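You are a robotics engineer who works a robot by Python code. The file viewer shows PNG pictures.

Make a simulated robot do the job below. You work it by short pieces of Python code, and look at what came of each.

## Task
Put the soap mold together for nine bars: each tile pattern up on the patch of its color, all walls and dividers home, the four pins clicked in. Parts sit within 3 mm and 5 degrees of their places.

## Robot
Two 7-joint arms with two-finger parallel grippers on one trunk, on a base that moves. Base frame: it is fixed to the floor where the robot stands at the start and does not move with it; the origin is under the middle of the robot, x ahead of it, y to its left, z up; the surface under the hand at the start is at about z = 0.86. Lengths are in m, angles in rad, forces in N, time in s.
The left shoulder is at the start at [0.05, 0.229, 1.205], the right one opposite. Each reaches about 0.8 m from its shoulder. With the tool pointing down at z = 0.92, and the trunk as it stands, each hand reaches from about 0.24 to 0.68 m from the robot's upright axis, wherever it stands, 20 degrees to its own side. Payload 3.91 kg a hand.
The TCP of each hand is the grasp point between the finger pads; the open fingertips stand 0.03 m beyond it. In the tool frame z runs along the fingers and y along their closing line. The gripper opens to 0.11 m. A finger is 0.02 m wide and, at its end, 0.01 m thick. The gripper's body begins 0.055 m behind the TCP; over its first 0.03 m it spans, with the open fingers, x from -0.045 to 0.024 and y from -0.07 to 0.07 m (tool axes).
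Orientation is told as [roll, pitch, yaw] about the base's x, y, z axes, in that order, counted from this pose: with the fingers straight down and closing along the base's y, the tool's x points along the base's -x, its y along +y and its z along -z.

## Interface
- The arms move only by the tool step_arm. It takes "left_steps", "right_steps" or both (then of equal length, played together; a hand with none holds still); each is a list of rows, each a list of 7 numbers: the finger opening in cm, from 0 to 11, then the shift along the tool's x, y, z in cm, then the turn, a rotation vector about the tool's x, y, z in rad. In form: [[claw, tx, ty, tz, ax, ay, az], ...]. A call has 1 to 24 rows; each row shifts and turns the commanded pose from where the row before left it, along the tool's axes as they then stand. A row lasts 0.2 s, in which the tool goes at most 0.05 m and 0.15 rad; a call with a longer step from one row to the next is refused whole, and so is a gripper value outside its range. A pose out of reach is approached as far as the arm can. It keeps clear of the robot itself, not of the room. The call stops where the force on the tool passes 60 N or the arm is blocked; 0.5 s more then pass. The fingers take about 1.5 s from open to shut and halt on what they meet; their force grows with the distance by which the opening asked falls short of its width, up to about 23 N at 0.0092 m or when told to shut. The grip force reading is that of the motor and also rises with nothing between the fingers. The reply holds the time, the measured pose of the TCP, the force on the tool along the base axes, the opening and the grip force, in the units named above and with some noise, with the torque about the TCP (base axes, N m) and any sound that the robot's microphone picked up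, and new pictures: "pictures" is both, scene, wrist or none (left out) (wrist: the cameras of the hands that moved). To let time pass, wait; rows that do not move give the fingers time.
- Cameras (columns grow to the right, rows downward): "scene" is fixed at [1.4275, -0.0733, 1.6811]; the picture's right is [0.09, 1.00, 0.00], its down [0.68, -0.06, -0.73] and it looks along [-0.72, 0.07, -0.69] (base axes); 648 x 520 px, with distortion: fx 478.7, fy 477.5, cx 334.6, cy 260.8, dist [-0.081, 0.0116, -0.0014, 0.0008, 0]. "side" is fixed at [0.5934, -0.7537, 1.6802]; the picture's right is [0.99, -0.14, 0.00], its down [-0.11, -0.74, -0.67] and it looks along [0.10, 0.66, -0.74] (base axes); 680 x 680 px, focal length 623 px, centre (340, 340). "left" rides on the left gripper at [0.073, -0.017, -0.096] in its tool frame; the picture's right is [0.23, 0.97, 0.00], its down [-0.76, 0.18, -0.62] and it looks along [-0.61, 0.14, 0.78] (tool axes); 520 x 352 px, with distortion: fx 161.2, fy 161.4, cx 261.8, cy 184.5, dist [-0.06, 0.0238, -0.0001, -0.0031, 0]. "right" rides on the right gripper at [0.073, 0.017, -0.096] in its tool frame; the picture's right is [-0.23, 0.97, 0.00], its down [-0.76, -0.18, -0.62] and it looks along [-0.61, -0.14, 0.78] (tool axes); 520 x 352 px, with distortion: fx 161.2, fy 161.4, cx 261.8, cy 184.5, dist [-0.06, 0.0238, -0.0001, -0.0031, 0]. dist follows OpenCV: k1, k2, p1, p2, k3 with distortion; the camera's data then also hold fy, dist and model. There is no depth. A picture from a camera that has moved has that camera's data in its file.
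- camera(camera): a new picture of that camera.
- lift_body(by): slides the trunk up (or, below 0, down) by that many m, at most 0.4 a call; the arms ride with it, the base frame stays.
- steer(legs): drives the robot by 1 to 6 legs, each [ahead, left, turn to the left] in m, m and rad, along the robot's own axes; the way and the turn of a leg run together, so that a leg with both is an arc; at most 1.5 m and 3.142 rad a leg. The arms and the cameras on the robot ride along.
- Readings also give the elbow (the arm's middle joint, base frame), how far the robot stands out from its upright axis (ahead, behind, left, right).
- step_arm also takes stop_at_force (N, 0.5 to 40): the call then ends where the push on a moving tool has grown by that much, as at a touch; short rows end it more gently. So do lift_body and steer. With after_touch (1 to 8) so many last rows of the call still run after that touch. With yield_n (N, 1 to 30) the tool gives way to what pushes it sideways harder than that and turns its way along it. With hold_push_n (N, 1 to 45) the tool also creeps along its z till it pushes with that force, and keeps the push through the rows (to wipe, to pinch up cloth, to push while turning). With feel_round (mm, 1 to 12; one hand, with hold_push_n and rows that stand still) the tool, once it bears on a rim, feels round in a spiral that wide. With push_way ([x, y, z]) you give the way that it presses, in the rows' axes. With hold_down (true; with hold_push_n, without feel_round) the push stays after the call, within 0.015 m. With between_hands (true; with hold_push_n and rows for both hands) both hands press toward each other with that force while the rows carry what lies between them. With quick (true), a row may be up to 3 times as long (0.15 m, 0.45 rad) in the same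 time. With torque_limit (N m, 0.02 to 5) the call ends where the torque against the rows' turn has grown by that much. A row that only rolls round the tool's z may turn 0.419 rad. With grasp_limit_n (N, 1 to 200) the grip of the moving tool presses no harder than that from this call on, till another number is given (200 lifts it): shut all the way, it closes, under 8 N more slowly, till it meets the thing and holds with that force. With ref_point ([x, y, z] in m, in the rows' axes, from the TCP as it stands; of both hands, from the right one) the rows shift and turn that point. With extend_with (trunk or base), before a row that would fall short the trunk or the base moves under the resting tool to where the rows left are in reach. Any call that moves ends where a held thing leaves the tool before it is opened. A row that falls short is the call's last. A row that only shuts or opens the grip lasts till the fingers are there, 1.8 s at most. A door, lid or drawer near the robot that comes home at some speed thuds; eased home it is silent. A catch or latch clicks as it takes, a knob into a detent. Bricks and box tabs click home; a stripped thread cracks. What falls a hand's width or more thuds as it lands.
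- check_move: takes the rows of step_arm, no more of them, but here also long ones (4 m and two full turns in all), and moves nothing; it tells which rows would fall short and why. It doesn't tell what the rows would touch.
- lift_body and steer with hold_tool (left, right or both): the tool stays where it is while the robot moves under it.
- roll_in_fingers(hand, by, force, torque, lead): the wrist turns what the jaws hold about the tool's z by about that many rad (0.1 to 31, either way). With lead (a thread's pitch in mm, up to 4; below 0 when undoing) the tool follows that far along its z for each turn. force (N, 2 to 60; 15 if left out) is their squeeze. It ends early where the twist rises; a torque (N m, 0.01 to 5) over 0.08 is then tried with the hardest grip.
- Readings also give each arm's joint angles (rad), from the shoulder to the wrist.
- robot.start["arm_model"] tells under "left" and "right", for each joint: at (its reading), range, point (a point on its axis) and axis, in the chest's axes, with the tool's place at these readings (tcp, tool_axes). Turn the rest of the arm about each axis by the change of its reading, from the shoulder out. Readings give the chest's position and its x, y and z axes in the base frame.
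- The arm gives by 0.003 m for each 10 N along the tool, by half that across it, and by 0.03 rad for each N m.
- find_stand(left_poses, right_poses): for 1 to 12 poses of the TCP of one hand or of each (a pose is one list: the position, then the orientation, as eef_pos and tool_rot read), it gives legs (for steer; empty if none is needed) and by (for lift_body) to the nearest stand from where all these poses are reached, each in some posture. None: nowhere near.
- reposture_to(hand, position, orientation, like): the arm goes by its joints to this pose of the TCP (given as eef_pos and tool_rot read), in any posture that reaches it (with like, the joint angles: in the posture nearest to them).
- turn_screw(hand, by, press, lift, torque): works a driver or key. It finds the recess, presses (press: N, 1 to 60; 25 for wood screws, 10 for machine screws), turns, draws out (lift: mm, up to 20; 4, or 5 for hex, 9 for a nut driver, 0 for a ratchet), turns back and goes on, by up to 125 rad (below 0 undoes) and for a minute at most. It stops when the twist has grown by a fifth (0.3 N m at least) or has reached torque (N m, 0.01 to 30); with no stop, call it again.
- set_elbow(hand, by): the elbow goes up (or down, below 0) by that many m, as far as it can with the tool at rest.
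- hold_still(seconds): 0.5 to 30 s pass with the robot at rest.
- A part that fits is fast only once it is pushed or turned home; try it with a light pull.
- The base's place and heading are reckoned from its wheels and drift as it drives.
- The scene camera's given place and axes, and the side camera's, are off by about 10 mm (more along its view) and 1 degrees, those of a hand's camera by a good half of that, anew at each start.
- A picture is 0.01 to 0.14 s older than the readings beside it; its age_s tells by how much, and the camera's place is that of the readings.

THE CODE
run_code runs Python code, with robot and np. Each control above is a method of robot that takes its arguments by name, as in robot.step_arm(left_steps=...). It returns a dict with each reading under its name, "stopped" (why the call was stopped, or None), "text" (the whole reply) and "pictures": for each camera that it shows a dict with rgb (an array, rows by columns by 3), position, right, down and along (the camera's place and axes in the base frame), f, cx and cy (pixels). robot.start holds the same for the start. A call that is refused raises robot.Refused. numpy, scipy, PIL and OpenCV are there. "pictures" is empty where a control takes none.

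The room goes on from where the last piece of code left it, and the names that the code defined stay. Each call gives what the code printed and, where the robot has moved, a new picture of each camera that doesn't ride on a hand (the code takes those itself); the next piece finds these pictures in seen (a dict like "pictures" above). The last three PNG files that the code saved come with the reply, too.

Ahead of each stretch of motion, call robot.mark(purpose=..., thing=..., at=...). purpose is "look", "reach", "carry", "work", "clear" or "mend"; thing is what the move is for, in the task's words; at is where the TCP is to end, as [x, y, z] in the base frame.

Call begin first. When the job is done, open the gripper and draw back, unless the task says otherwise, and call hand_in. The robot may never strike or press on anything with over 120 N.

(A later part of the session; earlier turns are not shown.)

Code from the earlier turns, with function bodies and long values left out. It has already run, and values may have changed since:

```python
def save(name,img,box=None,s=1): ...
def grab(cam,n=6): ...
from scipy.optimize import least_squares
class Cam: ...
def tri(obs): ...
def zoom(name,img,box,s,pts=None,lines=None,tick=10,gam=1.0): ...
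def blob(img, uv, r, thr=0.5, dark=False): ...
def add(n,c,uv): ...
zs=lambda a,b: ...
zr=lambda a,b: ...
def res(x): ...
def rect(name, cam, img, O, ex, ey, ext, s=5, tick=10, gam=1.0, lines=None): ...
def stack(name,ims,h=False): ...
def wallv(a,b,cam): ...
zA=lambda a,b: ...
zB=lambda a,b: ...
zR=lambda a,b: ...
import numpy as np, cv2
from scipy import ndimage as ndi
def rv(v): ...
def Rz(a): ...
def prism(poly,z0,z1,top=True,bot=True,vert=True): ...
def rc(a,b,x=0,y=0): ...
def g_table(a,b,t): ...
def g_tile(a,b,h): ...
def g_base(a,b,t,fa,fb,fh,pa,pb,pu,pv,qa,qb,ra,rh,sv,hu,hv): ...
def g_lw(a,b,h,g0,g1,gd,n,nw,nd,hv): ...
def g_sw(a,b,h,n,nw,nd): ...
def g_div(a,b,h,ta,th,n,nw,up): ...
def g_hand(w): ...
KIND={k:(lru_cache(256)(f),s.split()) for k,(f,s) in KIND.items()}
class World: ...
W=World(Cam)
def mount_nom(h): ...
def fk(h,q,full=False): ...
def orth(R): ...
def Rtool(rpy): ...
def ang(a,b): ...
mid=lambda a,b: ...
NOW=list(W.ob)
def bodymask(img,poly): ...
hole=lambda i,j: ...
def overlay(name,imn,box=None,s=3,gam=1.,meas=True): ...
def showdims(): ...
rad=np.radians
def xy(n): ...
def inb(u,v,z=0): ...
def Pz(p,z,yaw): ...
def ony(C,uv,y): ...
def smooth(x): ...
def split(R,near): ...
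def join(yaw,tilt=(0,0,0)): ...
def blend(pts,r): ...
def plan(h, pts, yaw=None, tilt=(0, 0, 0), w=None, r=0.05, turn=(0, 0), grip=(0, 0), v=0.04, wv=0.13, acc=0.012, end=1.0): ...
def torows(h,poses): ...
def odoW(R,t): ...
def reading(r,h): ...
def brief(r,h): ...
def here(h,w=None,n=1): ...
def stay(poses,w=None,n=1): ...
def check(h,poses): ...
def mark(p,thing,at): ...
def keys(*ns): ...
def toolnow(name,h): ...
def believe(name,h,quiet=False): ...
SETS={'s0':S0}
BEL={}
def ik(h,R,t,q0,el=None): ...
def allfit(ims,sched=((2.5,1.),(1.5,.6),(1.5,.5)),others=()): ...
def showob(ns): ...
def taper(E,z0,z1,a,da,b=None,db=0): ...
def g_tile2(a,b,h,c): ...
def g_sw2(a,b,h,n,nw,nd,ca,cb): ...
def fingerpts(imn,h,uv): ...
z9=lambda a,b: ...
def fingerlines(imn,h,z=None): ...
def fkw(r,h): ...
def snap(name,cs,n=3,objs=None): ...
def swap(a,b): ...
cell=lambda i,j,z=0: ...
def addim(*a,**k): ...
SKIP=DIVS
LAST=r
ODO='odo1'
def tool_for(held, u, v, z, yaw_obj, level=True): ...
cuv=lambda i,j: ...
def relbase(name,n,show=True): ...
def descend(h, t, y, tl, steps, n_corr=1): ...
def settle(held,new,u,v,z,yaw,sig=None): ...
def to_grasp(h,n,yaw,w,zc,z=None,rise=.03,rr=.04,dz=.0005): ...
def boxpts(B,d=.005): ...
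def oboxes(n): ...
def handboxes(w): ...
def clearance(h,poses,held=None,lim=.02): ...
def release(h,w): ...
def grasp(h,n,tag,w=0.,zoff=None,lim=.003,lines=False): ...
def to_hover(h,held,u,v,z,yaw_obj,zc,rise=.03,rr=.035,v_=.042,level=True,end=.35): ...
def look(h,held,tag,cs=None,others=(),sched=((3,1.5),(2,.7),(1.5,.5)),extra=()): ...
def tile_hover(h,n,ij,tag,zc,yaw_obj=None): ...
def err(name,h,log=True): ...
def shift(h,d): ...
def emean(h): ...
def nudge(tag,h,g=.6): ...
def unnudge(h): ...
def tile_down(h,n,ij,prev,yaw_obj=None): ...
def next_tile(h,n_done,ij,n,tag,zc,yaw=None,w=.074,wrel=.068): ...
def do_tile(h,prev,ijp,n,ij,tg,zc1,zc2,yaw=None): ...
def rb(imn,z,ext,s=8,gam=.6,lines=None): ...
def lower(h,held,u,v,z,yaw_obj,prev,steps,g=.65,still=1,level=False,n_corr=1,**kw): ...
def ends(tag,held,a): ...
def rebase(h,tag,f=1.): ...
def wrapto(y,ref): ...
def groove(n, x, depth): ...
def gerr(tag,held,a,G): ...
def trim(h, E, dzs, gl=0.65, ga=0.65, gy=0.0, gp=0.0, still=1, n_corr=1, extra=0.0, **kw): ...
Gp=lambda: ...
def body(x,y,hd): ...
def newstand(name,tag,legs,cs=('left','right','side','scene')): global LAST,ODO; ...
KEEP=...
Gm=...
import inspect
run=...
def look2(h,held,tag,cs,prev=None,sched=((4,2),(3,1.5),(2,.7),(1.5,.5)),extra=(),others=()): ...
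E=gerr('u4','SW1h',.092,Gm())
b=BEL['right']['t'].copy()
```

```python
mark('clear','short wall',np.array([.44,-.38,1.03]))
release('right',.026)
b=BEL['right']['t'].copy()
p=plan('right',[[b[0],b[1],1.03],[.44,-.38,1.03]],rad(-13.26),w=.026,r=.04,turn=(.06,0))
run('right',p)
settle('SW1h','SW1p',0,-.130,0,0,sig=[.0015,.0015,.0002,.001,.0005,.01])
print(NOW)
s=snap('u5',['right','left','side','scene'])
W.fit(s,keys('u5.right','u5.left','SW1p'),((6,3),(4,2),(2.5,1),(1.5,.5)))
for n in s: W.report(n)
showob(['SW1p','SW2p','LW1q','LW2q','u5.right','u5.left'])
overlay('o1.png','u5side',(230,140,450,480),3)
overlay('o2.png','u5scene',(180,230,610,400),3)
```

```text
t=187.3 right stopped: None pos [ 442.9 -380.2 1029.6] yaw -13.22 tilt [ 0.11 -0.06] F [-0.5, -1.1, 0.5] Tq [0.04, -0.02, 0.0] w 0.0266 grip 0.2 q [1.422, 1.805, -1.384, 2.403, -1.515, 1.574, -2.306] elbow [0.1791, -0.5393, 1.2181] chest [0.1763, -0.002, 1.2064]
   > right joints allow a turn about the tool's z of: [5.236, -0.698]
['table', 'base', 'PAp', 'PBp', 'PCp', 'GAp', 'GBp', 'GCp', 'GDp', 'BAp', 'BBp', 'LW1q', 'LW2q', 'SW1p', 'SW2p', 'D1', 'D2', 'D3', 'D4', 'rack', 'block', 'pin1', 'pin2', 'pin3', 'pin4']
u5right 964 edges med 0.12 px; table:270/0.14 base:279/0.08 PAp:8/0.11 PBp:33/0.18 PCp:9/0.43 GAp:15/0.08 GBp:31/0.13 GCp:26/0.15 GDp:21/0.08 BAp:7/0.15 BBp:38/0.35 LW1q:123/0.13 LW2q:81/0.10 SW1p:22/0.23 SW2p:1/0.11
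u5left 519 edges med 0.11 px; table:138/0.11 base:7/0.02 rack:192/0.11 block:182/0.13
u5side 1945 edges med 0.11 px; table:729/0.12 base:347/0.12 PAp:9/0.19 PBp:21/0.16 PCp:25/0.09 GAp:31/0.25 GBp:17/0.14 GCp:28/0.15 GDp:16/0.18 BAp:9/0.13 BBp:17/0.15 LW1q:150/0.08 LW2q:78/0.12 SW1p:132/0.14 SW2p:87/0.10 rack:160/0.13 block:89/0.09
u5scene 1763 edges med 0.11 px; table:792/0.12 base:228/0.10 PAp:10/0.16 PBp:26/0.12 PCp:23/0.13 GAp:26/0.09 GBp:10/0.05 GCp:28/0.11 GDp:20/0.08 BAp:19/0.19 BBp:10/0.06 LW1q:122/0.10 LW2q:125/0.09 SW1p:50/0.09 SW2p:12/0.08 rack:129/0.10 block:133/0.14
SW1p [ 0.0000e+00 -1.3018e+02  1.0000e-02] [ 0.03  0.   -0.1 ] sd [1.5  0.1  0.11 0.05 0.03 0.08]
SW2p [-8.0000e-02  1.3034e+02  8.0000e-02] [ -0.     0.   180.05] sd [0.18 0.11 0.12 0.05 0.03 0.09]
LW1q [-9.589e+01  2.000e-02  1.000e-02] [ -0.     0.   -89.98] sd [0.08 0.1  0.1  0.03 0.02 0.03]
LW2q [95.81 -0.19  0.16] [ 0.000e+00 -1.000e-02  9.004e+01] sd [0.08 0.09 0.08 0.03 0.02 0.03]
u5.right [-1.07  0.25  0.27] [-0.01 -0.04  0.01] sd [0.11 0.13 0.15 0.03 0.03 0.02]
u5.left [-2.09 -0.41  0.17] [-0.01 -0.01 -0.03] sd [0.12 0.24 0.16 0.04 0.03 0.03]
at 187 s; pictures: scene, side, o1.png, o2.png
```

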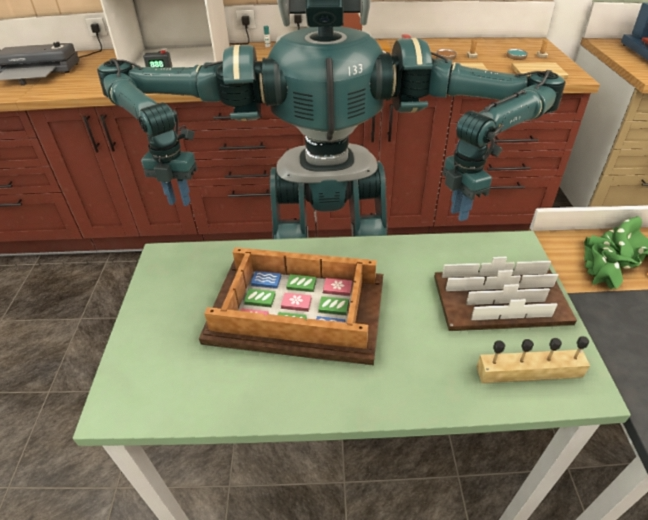

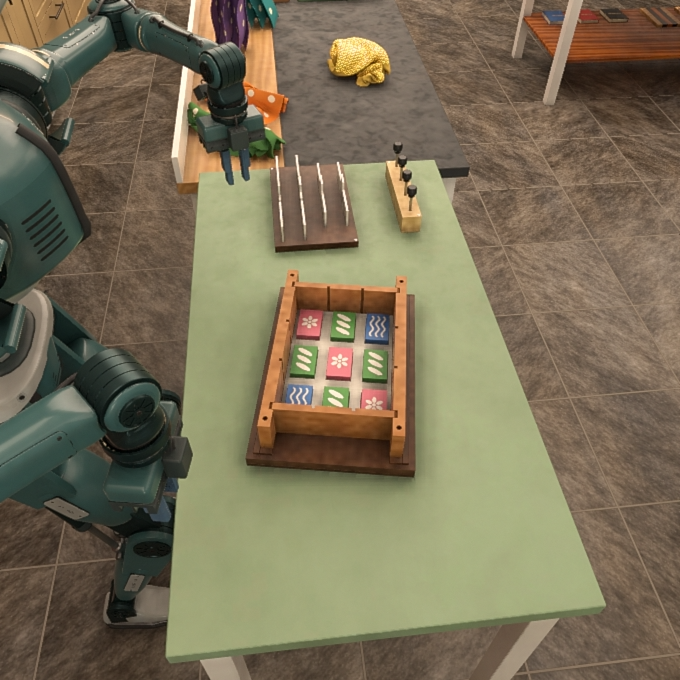

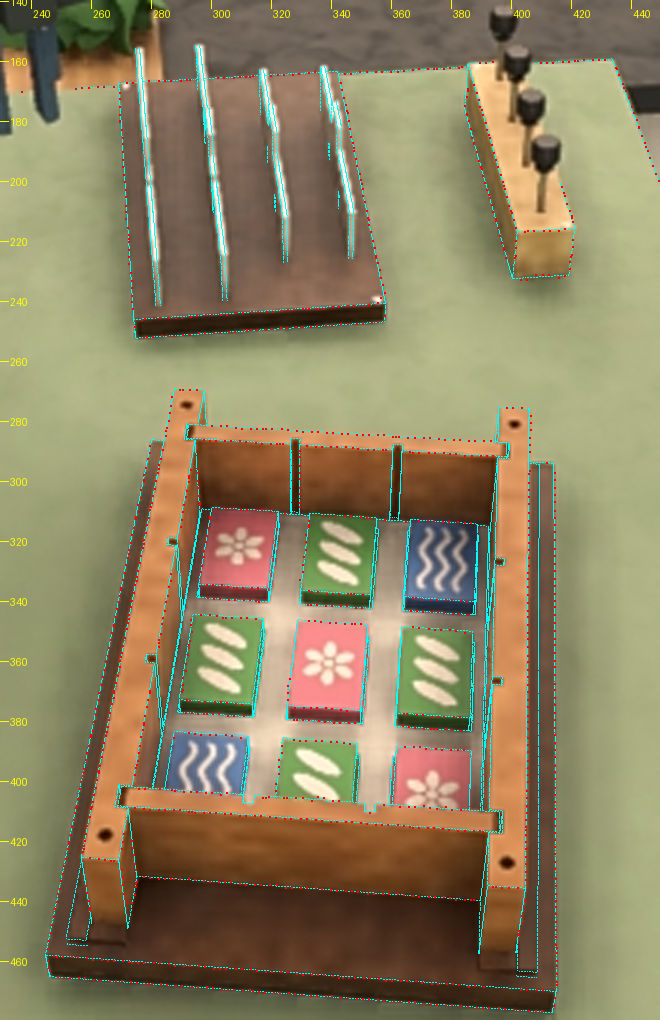

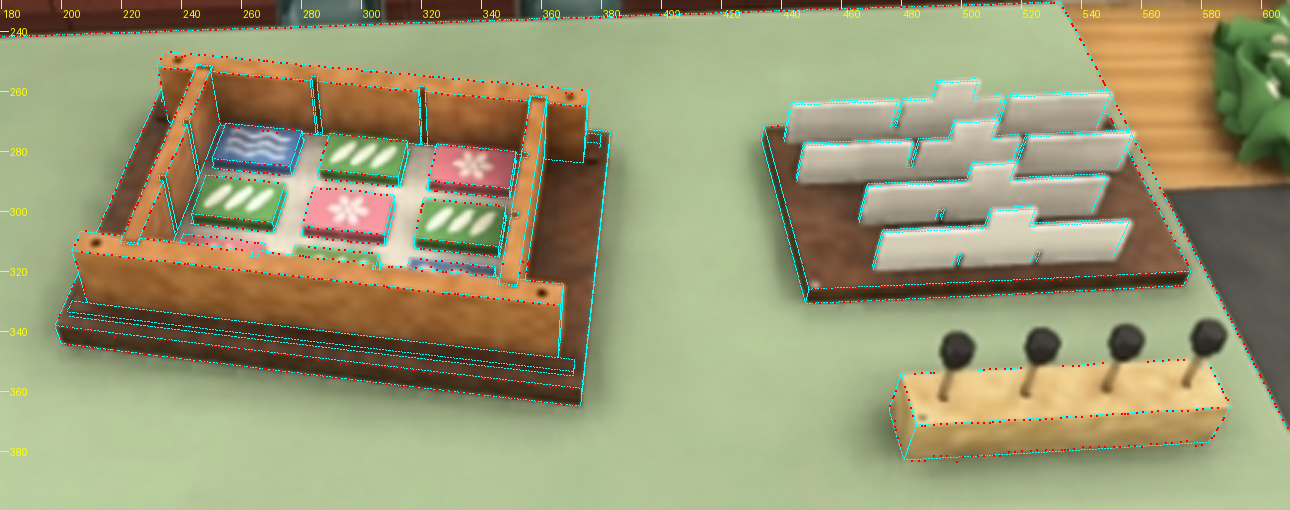

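```python
print({k:round(float(W.P[k])*1e3,2) for k in W.P if k.startswith(('D.','DL','DS','Dl','Ds'))})
for n in ('D1','D2','D3','D4','rack','block','pin1'):
    print(n,W.ob[n],(W.v(n)[:3]*1e3).round(1),np.degrees(W.v(n)[3:]).round(2),[W.prior[n+'.'+k][1] for k in ('x','y','z','rx','ry','rz')])
print([k for k in W.P if '.' in k and k.split('.')[1] not in ('x','y','z','rx','ry','rz')])
print([a for a in dir(W) if not a.startswith('_')])
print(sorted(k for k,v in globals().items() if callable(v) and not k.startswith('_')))
overlay('o1.png','u5left',(100,0,420,200),4,meas=False)
zoom('z2.png',W.im['u5left']['img'],(100,0,420,200),4)
zoom('z3.png',W.im['u5scene']['img'],(430,245,600,335),8)
```

```text
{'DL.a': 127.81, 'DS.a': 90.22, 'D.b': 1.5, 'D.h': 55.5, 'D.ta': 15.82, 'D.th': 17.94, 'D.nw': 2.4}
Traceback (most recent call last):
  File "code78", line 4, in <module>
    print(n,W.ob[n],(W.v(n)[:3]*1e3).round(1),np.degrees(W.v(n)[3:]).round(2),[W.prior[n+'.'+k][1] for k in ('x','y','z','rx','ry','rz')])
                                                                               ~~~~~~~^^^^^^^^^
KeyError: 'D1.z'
at 187 s; pictures: none, as the robot has not moved
```

```python
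for n in ('D1','D2','D3','D4','rack','block','pin1'):
    print(n,W.ob[n],(W.v(n)[:3]*1e3).round(1),np.degrees(W.v(n)[3:]).round(2),[W.prior.get(n+'.'+k,(0,None))[1] for k in ('x','y','z','rx','ry','rz')])
print([k for k in W.P if '.' in k and k.split('.')[-1] not in ('x','y','z','rx','ry','rz')])
print([a for a in dir(W) if not a.startswith('_')])
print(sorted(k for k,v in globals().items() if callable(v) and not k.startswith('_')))
overlay('o1.png','u5left',(100,0,420,200),4,meas=False)
zoom('z2.png',W.im['u5left']['img'],(100,0,420,200),4)
zoom('z3.png',W.im['u5scene']['img'],(430,245,600,335),8)
```

```text
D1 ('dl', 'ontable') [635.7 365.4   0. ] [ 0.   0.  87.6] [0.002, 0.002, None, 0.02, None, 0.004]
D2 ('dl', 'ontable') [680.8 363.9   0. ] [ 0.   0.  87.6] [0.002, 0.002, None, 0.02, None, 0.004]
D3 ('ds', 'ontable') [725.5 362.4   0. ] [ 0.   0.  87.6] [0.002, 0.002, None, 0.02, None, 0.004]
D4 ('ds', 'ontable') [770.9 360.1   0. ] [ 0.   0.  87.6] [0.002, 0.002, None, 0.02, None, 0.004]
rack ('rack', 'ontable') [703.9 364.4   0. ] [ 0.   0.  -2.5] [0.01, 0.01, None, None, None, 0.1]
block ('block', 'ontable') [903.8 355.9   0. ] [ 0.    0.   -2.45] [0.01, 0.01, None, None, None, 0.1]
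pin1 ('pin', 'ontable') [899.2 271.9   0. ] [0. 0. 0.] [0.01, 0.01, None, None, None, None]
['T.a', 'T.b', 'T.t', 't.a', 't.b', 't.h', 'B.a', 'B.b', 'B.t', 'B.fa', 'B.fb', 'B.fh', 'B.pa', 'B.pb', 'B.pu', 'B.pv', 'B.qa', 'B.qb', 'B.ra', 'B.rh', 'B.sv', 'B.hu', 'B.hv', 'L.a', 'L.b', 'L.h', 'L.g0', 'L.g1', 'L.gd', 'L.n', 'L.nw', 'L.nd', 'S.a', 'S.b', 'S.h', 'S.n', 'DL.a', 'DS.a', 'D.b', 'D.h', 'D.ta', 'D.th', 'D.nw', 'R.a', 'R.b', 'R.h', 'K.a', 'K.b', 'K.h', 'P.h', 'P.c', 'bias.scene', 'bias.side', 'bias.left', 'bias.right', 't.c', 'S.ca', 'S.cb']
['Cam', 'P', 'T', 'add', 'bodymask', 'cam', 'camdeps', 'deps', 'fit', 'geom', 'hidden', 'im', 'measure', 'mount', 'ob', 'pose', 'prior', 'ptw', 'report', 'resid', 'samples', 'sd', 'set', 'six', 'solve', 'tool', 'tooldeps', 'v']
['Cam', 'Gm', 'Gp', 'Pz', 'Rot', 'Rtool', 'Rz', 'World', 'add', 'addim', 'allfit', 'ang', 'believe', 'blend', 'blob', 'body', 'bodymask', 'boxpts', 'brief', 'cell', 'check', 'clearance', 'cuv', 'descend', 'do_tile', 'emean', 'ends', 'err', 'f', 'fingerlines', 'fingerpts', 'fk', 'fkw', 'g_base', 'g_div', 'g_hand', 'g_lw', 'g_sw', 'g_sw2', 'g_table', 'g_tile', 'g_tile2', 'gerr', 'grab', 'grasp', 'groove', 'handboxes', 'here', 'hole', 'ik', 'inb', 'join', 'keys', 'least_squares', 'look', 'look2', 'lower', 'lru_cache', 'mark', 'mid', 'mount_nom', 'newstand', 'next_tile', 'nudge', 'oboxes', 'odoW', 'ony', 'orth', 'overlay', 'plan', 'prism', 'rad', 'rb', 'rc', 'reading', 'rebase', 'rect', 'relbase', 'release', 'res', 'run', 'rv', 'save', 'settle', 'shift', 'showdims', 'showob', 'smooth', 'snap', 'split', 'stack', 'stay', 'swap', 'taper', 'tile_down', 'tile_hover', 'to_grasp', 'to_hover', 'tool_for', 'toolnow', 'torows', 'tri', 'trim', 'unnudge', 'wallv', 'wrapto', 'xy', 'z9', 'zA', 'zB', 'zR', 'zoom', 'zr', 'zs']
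at 187 s; pictures: o1.png, z2.png, z3.png
```

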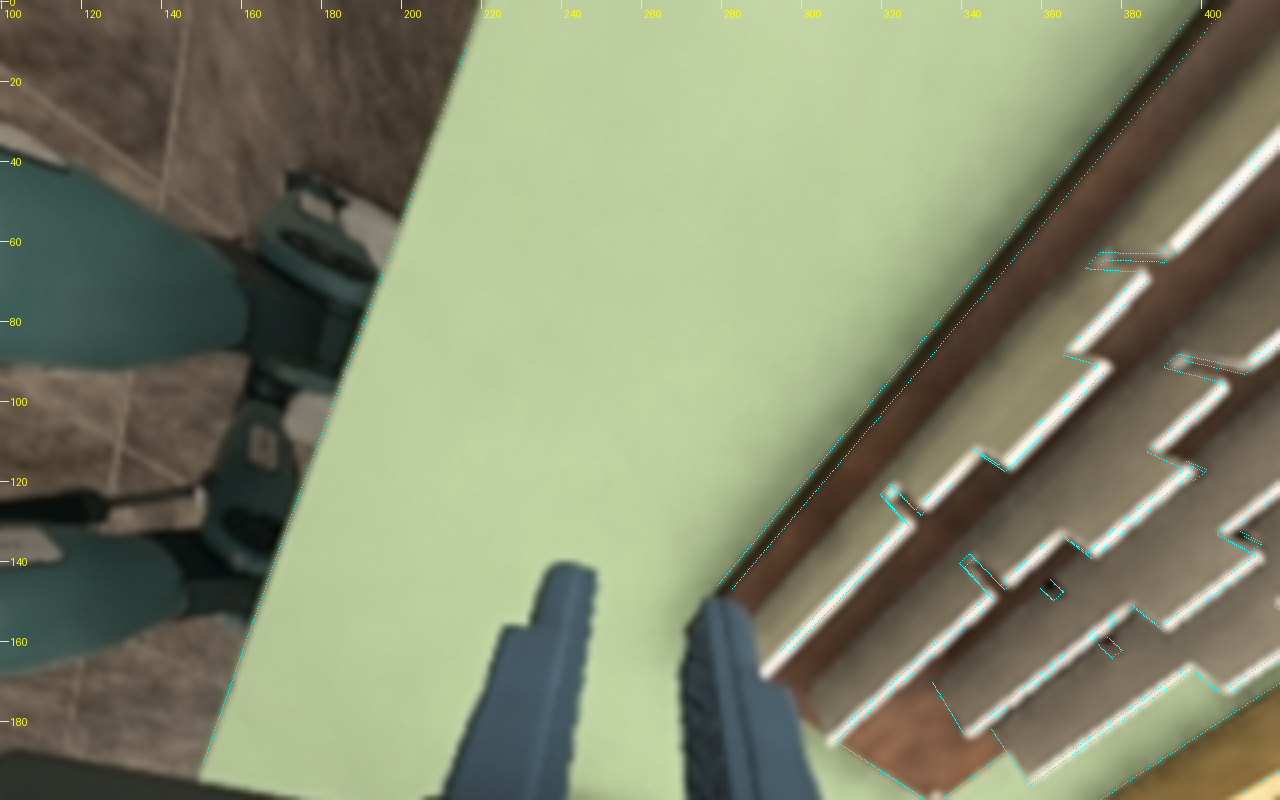

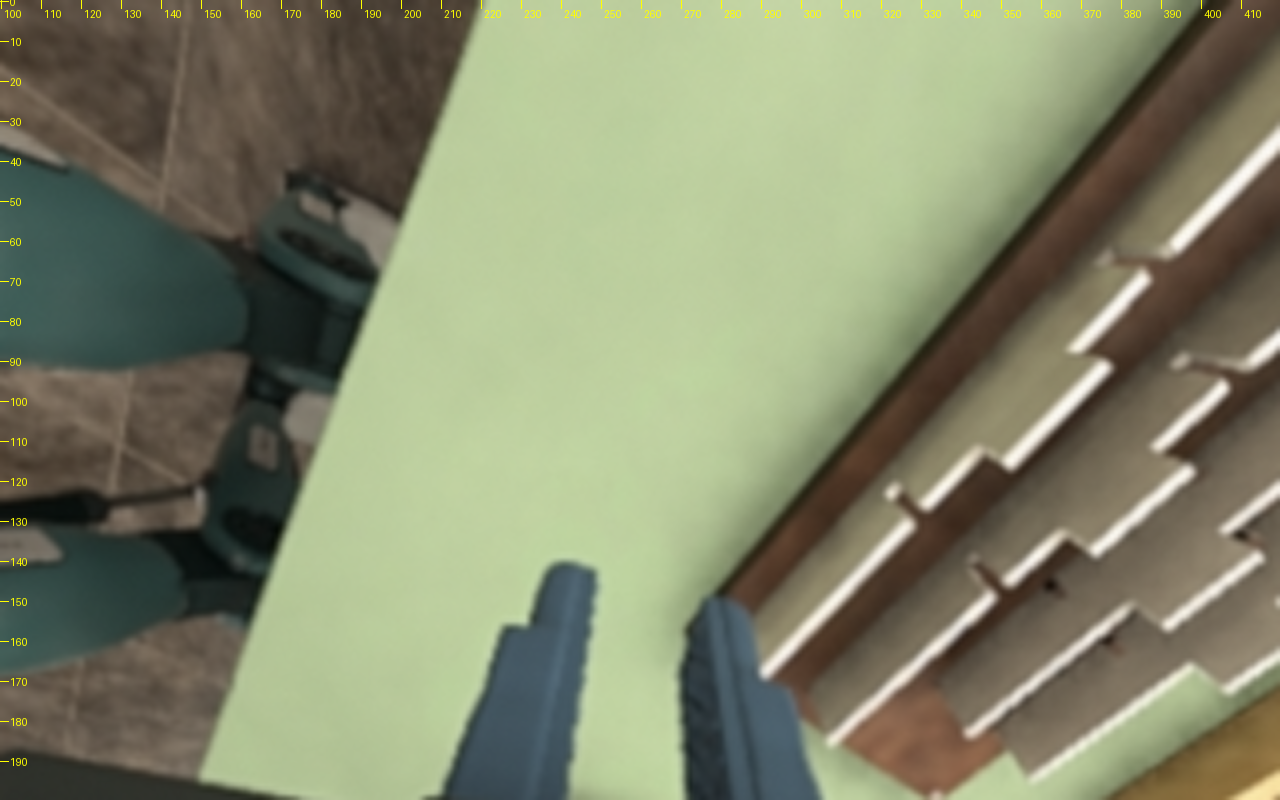

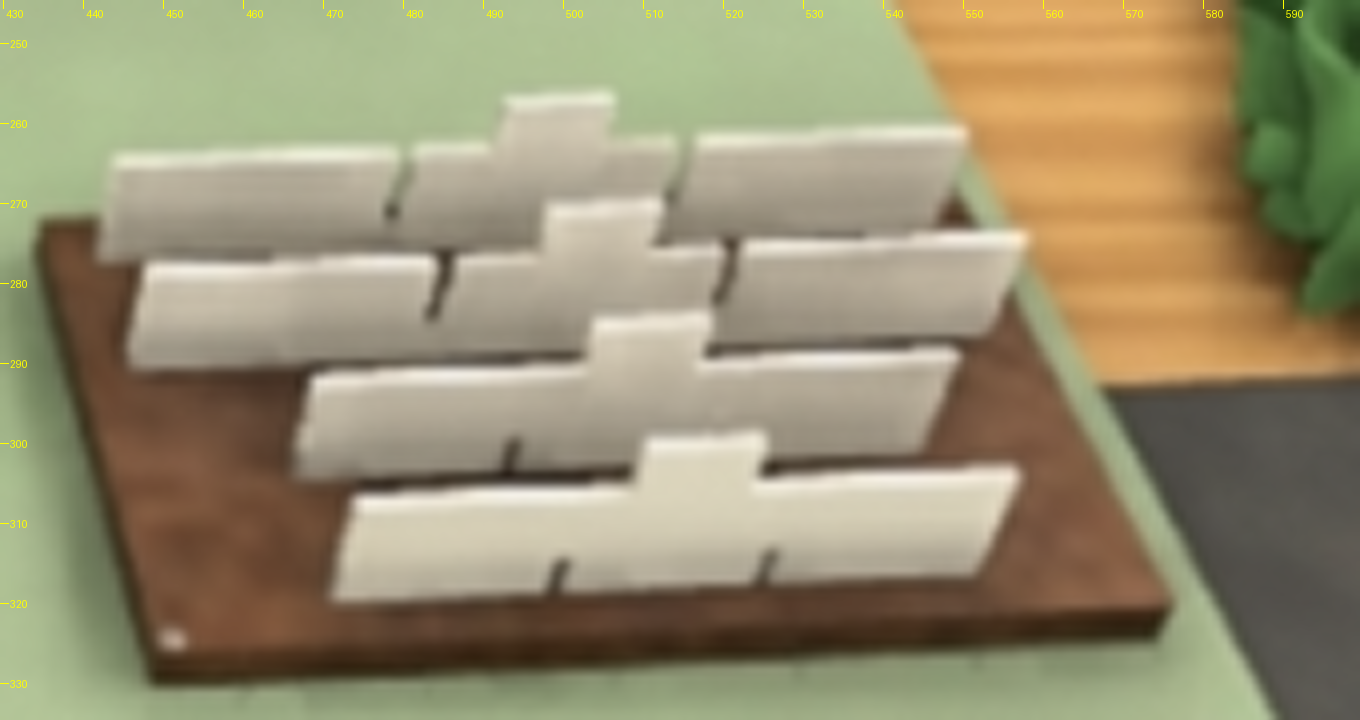

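```python
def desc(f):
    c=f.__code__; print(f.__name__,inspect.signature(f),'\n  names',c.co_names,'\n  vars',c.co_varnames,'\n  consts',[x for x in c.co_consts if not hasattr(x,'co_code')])
print([a for a in dir(Cam) if not a.startswith('__')])
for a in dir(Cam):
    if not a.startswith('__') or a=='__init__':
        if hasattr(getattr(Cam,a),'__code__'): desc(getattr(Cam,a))
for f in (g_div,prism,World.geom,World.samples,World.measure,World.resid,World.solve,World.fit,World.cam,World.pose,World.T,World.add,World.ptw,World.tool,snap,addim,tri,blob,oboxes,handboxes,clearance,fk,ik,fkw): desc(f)
im=W.im['u5left']; print({k:(type(v).__name__) for k,v in im.items()})
print(W.Cam.__class__, [ (k,type(v).__name__) for k,v in vars(W).items()])
```

```text
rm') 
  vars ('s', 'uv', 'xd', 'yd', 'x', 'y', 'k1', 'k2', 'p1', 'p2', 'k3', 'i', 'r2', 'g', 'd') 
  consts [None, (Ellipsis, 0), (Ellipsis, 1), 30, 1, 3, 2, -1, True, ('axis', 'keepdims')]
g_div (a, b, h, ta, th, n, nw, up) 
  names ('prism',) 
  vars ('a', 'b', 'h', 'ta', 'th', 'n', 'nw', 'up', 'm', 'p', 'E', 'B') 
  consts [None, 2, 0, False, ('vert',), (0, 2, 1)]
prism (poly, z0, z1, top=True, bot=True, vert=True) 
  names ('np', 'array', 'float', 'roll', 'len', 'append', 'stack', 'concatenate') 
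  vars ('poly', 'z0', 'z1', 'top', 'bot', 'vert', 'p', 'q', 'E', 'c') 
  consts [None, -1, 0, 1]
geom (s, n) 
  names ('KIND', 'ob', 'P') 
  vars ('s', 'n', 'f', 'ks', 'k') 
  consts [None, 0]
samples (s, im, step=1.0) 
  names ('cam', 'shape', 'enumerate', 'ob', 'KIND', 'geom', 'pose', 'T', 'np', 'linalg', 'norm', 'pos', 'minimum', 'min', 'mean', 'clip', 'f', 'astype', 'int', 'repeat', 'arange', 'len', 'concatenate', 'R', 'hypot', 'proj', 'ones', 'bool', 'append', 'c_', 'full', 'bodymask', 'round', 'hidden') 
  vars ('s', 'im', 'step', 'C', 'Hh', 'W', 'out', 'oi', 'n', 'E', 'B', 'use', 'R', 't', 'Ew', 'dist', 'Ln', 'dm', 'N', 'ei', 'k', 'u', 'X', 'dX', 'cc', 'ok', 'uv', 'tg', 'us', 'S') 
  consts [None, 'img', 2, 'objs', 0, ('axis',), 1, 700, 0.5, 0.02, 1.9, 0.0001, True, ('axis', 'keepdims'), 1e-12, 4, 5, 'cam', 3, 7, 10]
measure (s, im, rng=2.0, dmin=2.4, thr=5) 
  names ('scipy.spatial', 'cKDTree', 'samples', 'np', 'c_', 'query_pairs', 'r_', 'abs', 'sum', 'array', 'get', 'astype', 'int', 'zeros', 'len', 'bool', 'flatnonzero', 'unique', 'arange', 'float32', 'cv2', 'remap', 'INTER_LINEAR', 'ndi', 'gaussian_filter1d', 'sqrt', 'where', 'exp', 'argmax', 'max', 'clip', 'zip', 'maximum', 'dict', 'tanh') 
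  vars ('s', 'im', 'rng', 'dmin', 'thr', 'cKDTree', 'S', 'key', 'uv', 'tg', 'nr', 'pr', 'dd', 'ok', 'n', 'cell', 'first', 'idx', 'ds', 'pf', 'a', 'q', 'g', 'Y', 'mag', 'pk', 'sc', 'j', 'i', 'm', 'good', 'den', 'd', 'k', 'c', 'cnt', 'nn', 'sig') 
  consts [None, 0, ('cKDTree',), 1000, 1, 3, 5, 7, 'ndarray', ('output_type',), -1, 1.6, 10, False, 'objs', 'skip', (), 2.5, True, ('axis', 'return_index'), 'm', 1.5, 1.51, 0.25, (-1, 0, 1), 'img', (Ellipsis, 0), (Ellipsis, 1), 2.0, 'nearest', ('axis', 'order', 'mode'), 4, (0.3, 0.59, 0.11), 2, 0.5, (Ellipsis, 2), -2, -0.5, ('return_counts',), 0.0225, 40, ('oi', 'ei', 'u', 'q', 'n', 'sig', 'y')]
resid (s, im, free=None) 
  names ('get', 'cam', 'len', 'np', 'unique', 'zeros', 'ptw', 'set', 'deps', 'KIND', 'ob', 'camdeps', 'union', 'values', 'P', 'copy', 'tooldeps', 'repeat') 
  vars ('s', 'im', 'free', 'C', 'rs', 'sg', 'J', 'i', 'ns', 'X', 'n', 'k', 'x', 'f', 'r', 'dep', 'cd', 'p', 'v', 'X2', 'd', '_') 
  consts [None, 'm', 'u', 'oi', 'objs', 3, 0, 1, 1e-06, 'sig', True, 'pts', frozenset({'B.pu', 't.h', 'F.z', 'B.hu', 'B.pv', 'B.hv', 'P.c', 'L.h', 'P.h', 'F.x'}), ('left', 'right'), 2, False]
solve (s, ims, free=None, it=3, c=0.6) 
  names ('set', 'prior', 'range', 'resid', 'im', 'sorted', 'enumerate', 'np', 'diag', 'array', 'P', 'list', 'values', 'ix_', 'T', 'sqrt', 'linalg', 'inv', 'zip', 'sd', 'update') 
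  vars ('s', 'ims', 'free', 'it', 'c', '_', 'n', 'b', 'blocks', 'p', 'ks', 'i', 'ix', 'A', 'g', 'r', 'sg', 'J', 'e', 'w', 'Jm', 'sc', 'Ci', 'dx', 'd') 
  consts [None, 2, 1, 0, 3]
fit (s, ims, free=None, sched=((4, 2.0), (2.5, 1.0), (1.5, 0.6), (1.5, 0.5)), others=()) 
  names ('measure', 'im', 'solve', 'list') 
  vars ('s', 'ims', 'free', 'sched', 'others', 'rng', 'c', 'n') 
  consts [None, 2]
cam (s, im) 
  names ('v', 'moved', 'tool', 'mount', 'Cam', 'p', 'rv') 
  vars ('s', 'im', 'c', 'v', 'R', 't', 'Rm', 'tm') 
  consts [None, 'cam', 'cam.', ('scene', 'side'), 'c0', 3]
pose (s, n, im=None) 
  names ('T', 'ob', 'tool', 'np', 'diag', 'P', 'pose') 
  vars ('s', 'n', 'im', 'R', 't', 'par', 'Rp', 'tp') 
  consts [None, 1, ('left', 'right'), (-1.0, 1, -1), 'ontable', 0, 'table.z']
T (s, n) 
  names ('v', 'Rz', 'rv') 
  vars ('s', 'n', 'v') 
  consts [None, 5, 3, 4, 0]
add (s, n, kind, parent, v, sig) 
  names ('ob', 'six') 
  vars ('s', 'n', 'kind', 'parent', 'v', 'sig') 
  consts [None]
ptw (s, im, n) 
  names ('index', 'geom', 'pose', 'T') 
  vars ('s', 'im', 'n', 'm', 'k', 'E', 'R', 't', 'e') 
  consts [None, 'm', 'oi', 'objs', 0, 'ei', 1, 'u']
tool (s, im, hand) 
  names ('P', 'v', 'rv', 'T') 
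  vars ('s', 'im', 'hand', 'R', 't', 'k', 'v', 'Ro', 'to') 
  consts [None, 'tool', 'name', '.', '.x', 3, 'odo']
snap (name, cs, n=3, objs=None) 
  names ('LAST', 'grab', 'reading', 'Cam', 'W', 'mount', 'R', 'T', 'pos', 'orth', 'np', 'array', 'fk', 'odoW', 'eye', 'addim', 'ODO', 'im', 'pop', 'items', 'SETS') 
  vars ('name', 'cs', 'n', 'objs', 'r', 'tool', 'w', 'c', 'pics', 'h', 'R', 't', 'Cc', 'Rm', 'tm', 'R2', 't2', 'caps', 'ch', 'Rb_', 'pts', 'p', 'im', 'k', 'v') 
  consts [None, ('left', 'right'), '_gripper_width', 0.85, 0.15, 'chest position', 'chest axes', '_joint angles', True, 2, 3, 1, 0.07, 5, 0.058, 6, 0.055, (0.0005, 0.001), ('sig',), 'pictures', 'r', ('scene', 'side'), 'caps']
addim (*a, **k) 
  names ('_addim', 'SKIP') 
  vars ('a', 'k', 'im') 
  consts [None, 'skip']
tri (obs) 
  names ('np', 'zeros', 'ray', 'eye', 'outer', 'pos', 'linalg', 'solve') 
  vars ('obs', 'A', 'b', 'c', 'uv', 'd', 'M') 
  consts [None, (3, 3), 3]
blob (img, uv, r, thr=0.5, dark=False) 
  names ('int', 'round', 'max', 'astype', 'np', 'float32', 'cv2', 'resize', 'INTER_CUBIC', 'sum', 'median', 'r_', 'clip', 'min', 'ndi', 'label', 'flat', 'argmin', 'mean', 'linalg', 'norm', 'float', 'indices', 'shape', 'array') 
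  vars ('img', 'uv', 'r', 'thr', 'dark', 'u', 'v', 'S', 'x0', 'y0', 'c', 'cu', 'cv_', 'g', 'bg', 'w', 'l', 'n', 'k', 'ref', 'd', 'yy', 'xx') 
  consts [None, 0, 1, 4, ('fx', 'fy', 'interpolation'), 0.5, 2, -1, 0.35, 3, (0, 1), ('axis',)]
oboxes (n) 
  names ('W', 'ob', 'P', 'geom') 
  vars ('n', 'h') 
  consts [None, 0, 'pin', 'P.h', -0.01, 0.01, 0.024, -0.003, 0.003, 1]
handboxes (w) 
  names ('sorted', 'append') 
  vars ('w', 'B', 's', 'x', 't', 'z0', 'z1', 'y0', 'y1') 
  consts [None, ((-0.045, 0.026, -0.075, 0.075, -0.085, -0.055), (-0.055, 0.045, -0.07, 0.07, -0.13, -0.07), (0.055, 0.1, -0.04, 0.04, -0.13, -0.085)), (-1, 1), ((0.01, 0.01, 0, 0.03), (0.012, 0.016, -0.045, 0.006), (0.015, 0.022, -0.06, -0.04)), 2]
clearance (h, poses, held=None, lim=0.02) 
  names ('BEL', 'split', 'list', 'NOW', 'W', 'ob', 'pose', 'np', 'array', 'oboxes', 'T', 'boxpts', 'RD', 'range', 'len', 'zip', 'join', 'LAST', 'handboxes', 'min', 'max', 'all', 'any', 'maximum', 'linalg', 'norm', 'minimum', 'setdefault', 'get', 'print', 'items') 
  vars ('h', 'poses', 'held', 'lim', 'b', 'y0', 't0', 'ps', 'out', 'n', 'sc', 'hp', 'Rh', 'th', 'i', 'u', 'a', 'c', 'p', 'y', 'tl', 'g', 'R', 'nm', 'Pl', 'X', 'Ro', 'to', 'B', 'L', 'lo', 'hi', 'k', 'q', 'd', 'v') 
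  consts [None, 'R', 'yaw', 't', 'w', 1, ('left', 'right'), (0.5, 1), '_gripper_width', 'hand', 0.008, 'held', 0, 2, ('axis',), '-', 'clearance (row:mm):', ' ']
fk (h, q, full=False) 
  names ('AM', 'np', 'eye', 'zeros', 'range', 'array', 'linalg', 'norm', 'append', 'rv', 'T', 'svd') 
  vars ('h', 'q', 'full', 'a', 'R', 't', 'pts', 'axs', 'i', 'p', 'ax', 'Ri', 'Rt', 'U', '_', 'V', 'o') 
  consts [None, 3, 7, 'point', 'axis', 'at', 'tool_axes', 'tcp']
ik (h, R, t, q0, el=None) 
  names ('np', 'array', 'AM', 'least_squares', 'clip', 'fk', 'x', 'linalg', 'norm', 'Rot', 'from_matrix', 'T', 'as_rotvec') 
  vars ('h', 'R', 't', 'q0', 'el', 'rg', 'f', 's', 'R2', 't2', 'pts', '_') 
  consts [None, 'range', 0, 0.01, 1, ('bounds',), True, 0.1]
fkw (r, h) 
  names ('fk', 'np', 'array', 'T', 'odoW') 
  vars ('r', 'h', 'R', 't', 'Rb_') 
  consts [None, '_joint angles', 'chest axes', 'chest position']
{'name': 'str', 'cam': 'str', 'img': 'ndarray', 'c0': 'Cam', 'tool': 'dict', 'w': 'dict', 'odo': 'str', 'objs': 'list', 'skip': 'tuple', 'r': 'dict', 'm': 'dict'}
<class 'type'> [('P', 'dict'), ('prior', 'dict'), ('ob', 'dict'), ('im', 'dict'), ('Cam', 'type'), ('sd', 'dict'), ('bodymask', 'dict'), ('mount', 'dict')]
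at 187 s; pictures: none, as the robot has not moved
```

```python
print([a for a in dir(Cam) if not a.startswith('__')], vars(W.cam(W.im['u5left'])).keys())
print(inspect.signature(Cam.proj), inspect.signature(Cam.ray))
print({k:(v[1]) for k,v in KIND.items()})
E_,B_=W.geom('D1')[:2]; print(len(W.geom('D1')),np.shape(E_),np.array(B_)*1e3)
print(np.array(W.geom('D3')[1])*1e3)
m=W.im['u5left']['m']; print({k:np.shape(v) for k,v in m.items()})
print([ (n,W.im[n]['img'].dtype,W.im[n]['img'].shape) for n in SETS['u5']])
print([n for n in W.im], KEEP)
print({k:round(float(W.P[k])*1e3,2) for k in W.P if k.startswith(('B.','R.','K.','P.','t.','bias'))})
print(SKIP)
```

```text
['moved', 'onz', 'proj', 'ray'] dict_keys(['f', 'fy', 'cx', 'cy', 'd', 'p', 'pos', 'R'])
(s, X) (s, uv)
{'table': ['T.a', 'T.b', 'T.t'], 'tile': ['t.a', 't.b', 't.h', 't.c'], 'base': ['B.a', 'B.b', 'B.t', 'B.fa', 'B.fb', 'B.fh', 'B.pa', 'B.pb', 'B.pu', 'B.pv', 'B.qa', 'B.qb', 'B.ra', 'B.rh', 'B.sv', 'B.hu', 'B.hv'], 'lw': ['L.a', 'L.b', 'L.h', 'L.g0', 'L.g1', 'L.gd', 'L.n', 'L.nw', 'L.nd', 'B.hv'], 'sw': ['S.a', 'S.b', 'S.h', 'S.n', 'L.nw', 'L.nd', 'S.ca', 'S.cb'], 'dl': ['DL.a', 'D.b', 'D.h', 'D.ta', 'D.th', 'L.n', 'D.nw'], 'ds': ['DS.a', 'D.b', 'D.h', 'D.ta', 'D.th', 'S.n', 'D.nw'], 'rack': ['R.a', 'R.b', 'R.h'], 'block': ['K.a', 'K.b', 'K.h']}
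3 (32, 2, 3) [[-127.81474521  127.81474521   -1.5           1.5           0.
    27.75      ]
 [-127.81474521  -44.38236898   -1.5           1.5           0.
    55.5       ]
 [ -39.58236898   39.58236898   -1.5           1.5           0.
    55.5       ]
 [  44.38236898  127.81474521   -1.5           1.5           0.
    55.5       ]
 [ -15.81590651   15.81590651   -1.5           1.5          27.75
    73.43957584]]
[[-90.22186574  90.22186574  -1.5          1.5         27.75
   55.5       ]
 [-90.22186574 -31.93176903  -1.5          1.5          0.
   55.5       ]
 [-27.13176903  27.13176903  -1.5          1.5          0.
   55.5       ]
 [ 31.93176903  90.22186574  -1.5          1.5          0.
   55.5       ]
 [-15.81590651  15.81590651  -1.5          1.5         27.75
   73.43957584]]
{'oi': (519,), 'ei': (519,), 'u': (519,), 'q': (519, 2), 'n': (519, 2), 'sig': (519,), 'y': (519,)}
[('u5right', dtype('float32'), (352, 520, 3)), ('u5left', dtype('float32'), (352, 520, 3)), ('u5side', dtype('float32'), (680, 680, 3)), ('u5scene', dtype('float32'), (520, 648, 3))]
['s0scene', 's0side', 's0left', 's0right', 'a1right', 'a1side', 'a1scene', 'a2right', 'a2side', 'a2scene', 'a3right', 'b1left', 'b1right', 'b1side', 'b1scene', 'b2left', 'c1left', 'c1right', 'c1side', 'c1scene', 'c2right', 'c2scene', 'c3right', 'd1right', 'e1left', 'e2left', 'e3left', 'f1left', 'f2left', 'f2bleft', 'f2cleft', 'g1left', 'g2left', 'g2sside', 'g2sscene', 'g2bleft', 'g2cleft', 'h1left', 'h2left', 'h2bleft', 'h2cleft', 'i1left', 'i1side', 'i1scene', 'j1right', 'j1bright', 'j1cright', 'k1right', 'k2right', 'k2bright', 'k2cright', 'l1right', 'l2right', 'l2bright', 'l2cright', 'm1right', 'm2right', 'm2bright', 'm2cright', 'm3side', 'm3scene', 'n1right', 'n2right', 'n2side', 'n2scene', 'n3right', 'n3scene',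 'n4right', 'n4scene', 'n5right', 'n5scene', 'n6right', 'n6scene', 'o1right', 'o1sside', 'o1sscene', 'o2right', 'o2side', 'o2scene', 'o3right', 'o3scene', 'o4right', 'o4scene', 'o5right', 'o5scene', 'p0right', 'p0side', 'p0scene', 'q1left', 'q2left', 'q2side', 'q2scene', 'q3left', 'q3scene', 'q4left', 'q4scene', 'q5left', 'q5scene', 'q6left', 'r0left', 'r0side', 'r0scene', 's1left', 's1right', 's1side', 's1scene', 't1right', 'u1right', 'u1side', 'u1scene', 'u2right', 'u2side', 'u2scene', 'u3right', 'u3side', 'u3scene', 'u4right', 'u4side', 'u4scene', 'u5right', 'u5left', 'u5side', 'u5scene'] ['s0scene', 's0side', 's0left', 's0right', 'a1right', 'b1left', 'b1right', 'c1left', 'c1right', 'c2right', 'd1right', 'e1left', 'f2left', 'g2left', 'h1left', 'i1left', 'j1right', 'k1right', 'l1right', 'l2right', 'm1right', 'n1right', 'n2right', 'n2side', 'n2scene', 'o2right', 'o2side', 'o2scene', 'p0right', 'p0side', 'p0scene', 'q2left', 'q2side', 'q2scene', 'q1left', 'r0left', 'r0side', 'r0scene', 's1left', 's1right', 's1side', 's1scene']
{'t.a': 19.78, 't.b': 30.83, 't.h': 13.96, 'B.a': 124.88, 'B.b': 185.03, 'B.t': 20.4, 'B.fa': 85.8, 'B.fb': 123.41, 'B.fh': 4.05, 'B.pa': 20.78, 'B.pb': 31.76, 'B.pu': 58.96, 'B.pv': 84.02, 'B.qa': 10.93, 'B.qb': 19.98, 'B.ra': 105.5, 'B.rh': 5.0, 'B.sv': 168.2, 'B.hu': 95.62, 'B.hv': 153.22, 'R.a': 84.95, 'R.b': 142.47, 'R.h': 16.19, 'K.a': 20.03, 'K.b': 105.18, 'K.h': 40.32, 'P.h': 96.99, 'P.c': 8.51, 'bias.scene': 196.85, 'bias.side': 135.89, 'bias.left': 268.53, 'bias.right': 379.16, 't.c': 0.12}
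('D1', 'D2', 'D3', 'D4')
at 187 s; pictures: none, as the robot has not moved
```

```python
from scipy.special import erf
import cv2
SIG={'left':.85,'right':.85,'side':.75,'scene':.75}
def lum(im):
    if 'Y' not in im: im['Y']=((np.clip(im['img'],0,255)/255.)**2.2@np.array([.3,.4,.3])).astype(np.float32)
    return im['Y']
def samp(Y,q): 
    q=np.asarray(q,np.float32); sh=q.shape[:-1]; q=q.reshape(-1,2)
    return ndi.map_coordinates(Y,[q[:,1],q[:,0]],order=1,mode='nearest').reshape(sh)
Phi=lambda x:.5+.5*erf(x/np.sqrt(2))
def dsegs(n):
    k=W.ob[n][0]; P=W.P; a=P['DL.a' if k=='dl' else 'DS.a']; h=P['D.h']; ta=P['D.ta']; th=P['D.th']; s=P['L.n']; nw=P['D.nw']
    if k=='dl': return [(-a,-s-nw,h),(-s+nw,-ta,h),(-ta,ta,h+th),(ta,s-nw,h),(s+nw,a,h)]
    return [(-a,-ta,h),(-ta,ta,h+th),(ta,a,h)]
def dvisible(im,n):
    # visible stretches of the top edges, as points (x,z) in the part's frame
    S=W.samples(im,1.); oi=im['objs'].index(n); S=S[S[:,0]==oi]; E=W.geom(n)[0]
    e=E[S[:,1].astype(int)]; X=e[:,0]+(e[:,1]-e[:,0])*S[:,2:3]
    ok=(abs(e[:,0,2]-e[:,1,2])<1e-6)&(abs(e[:,0,1]-e[:,1,1])<1e-6)&(X[:,2]>W.P['D.h']-1e-4)
    return X[ok]
def ridge(imn,n,rng=2.5):
    im=W.im[imn]; C=W.cam(im); R,t=W.pose(n,im); Y=lum(im); V=dvisible(im,n); b=W.P['D.b']; sg=SIG[im['cam']]; out=[]; endo=[]
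    if not len(V): return np.zeros((0,7)),[]
    pr=lambda X:C.proj(np.atleast_2d(X)@R.T+t)
    for si,(x0,x1,z) in enumerate(dsegs(n)):
        Vz=V[abs(V[:,2]-z)<1e-4]
        if not len(Vz): continue
        def vis(x,tol): 
            return all((abs(Vz[np.sign(Vz[:,1])==s,0]-x)<tol).any() for s in(-1,1))
        x=x0; cs=[]
        while x<x1:
            q=pr([x,0,z])[0]; tg=pr([x+1e-3,0,z])[0]-q; mm=1e-3/max(np.linalg.norm(tg),1e-6); tg/=np.linalg.norm(tg); nr=np.array([-tg[1],tg[0]])
            xs=x; x+=min(2.5*mm,.01)
            if xs<x0+2.5*mm or xs>x1-2.5*mm or not(vis(xs-1.5*mm,1.2*mm) and vis(xs+1.5*mm,1.2*mm)): continue
            if not(5<q[0]<Y.shape[1]-6 and 5<q[1]<Y.shape[0]-6): continue
            w=abs((pr([xs,b,z])[0]-pr([xs,-b,z])[0])@nr); hw=w/2+2*sg+.4
            ds=np.arange(-hw-rng,hw+rng+.01,.25); pf=np.mean([samp(Y,q+k*tg+ds[:,None]*nr) for k in(-1,0,1)],0)
            best=None
            for c in np.arange(-rng,rng+.01,.1):
                k=abs(ds-c)<=hw; u=ds[k]-c; A=np.c_[1-Phi((u+w/2)/sg),Phi((u+w/2)/sg)-Phi((u-w/2)/sg),Phi((u-w/2)/sg)]
                co=np.linalg.lstsq(A,pf[k],rcond=None)[0]; amp=co[1]-max(co[0],co[2]); 
                if amp<.06: continue
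                e=np.std(A@co-pf[k])/amp
                if best is None or e<best[0]: best=(e,c,amp)
            if best and best[0]<.12 and abs(best[1])<rng-.05: out.append([xs,z,*(q+best[1]*nr),*nr,best[0]]); cs.append((xs,best[1]))
        if len(cs)<2: continue
        cs=np.array(cs)
        for sgn,xe in((-1,x0),(1,x1)):
            if z<W.P['D.h']+1e-4 and abs(abs(xe)-W.P['D.ta'])<1e-6: continue
            q=pr([xe,0,z])[0]; tg=(pr([xe+1e-3,0,z])[0]-q)*sgn; mm=1e-3/np.linalg.norm(tg); tg/=np.linalg.norm(tg); nr=np.array([-tg[1],tg[0]])*sgn
            if abs(cs[:,0]-xe).min()>6*mm or not vis(xe-sgn*.6*mm,1.*mm) or not(6<q[0]<Y.shape[1]-7 and 6<q[1]<Y.shape[0]-7): continue
            c=np.median(cs[np.argsort(abs(cs[:,0]-xe))[:4],1]); ds=np.arange(-rng-3,rng+1.51,.1); pf=samp(Y,q+c*nr+ds[:,None]*tg)
            g=-ndi.gaussian_filter1d(pf,5,order=1,mode='nearest')*10; g[abs(ds)>rng]=0; j=g.argmax()
            if g[j]>.04 and abs(ds[j])<rng-.15: endo.append((si,sgn,q+c*nr+ds[j]*tg,tg))
    return np.array(out).reshape(-1,7),endo
def divfit(ns,ims,free,rngs=(3,1.5),show=True,extra_prior={}):
    for rng in rngs:
        obs={(i,n):ridge(i,n,rng) for i in ims for n in ns if n in W.im[i]['objs']}
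        def res(x,det=False):
            for k,v in zip(free,x): W.P[k]=v
            o=[]; D={}
            for (i,n),(A,En) in obs.items():
                if not len(A): continue
                im=W.im[i]; C=W.cam(im); R,t=W.pose(n,im); z=np.where(A[:,1]>A[:,1].min()+.01,1,0) if np.ptp(A[:,1])>.01 else (A[:,1]>.065)*1
                X=np.c_[A[:,0],0*A[:,0],W.P['D.h']+z*W.P['D.th']]; r=((C.proj(X@R.T+t)-A[:,2:4])*A[:,4:6]).sum(1); o.append(r/(.2*np.sqrt(max(len(r),8)/8)))
                sgs=dsegs(n); re=np.array([(C.proj(np.array([[sgs[si][(s+1)//2],0,sgs[si][2]]])@R.T+t)[0]-q)@tg for si,s,q,tg in En]); o.append(re/.35); D[i,n]=(r,re,A,En)
            if det: return D
            return np.concatenate(o+[[(W.P[k]-pr_[0])/pr_[1] for k in free for pr_ in [extra_prior.get(k) or W.prior[k]]]])
        s=least_squares(res,[W.P[k] for k in free],x_scale=1e-3,loss='soft_l1',f_scale=1.5); res(s.x)
    sd=np.sqrt(np.diag(np.linalg.inv(s.jac.T@s.jac)))
    if show:
        for (i,n),(r,re,A,En) in res(s.x,True).items(): print('  ',i,n,len(r),'ridge mean %.2f rms %.2f'%(r.mean(),np.sqrt((r**2).mean())),'x %.0f..%.0f'%(A[:,0].min()*1e3,A[:,0].max()*1e3),'ends',[(si,sg_,round(float(x),2)) for (si,sg_,_,_),x in zip(En,re)])
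        print('  '+' '.join('%s=%.2f±%.2f'%(k,v*(57.296 if k[-2:] in('rx','ry','rz') else 1e3),e*(57.296 if k[-2:] in('rx','ry','rz') else 1e3)) for k,v,e in zip(free,s.x,sd)))
    return obs
print({k:W.prior.get(k) for k in ['DL.a','DS.a','D.b','D.h','D.ta','D.th','D.nw']})
DK=[n+'.'+k for n in('D1','D2','D3','D4') for k in('x','y','rz','rx')]
EP={'DL.a':(.128,.002),'DS.a':(.0905,.002),'D.h':(.0555,.002),'D.th':(.018,.001),'D.ta':(.016,.001),'D.nw':(.0025,.001)}
import time; t0=time.time()
ob=divfit(['D1','D2','D3','D4'],['u5left','u5side','u5scene','s1left','s1side'],DK+list(EP),extra_prior=EP); print(time.time()-t0)
```

```text
{'DL.a': (0.1285, 0.002), 'DS.a': (0.09129999999999999, 0.002), 'D.b': (0.0015, 0.0004), 'D.h': (0.0555, 0.002), 'D.ta': (0.016, 0.002), 'D.th': (0.018000000000000002, 0.002), 'D.nw': (0.0024, 0.0004)}
   u5left D1 60 ridge mean -0.04 rms 0.08 x -105..79 ends [(0, 1, -0.41), (1, -1, 0.05), (2, -1, 0.11), (2, 1, -0.12), (3, 1, 0.18)]
   u5left D2 73 ridge mean -0.02 rms 0.07 x -120..100 ends [(0, 1, 0.17), (1, -1, -0.22), (2, -1, 0.04), (2, 1, 0.15), (3, 1, 0.06), (4, -1, 1.01)]
   u5left D3 62 ridge mean 0.00 rms 0.05 x -87..87 ends [(0, -1, 0.03), (1, -1, 0.18), (1, 1, 0.2)]
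   u5left D4 60 ridge mean -0.01 rms 0.06 x -87..89 ends [(0, -1, 0.85), (1, -1, -0.0), (1, 1, -0.01)]
   u5side D1 15 ridge mean -0.01 rms 0.13 x -113..114 ends [(0, -1, -0.12), (0, 1, 0.3), (4, 1, -0.27)]
   u5side D2 15 ridge mean 0.01 rms 0.09 x -113..114 ends [(0, -1, 0.29), (0, 1, 0.39), (4, -1, 0.76), (4, 1, -0.08)]
   u5side D3 10 ridge mean -0.00 rms 0.08 x -74..73 ends [(0, -1, 0.01), (2, 1, -0.18)]
   u5side D4 11 ridge mean -0.01 rms 0.09 x -74..73 ends [(0, -1, 0.01), (2, 1, 0.02)]
   u5scene D1 28 ridge mean 0.09 rms 0.14 x -117..118 ends [(0, -1, 0.07), (0, 1, -0.3), (2, -1, 0.06), (2, 1, -0.17), (4, -1, 0.32), (4, 1, 0.15)]
   u5scene D2 29 ridge mean -0.08 rms 0.18 x -117..122 ends [(0, -1, -0.21), (0, 1, 0.58), (2, -1, -0.53), (2, 1, -0.08), (4, -1, -0.16), (4, 1, 0.03)]
   u5scene D3 25 ridge mean -0.04 rms 0.10 x -80..85 ends [(0, -1, -0.48), (1, -1, -0.62), (1, 1, 0.11), (2, 1, -0.07)]
   u5scene D4 25 ridge mean 0.04 rms 0.13 x -80..83 ends [(0, -1, -0.36), (1, -1, -0.3), (1, 1, 0.09), (2, 1, 0.13)]
   s1left D1 64 ridge mean 0.03 rms 0.07 x -105..81 ends [(0, 1, -0.41), (1, -1, 0.15), (2, -1, 0.01), (2, 1, -0.22), (3, 1, 0.58), (4, -1, -1.44)]
   s1left D2 72 ridge mean 0.02 rms 0.06 x -120..101 ends [(0, 1, -0.33), (1, -1, 0.28), (2, -1, 0.04), (2, 1, -0.05), (3, 1, -0.24), (4, -1, -1.39)]
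   s1left D3 63 ridge mean 0.02 rms 0.07 x -87..89 ends [(0, -1, 0.23), (1, -1, 0.18), (1, 1, -0.0)]
   s1left D4 56 ridge mean -0.00 rms 0.05 x -87..89 ends [(0, -1, -0.25), (1, -1, 0.2), (1, 1, -0.11)]
   s1side D1 15 ridge mean -0.00 rms 0.13 x -113..114 ends [(0, -1, -0.02), (0, 1, 0.2), (4, 1, -0.27)]
   s1side D2 15 ridge mean 0.03 rms 0.10 x -113..114 ends [(0, -1, 0.29), (0, 1, 0.39), (4, -1, 0.76), (4, 1, -0.08)]
   s1side D3 10 ridge mean -0.00 rms 0.08 x -74..73 ends [(0, -1, 0.11), (2, 1, -0.18)]
   s1side D4 11 ridge mean -0.01 rms 0.09 x -74..73 ends [(0, -1, 0.01), (2, 1, 0.02)]
  D1.x=636.56±0.45 D1.y=366.99±0.12 D1.rz=87.50±0.05 D1.rx=-0.00±0.45 D2.x=681.52±0.53 D2.y=365.27±0.12 D2.rz=87.51±0.05 D2.rx=0.00±0.54 D3.x=726.57±0.56 D3.y=363.41±0.17 D3.rz=87.52±0.07 D3.rx=-0.06±0.56 D4.x=770.93±0.61 D4.y=361.68±0.18 D4.rz=87.51±0.07 D4.rx=0.55±0.62 DL.a=128.71±0.32 DS.a=91.13±0.25 D.h=54.13±0.06 D.th=18.09±0.14 D.ta=16.14±0.09 D.nw=2.95±0.12
45.18485903739929
at 187 s; pictures: none, as the robot has not moved
```

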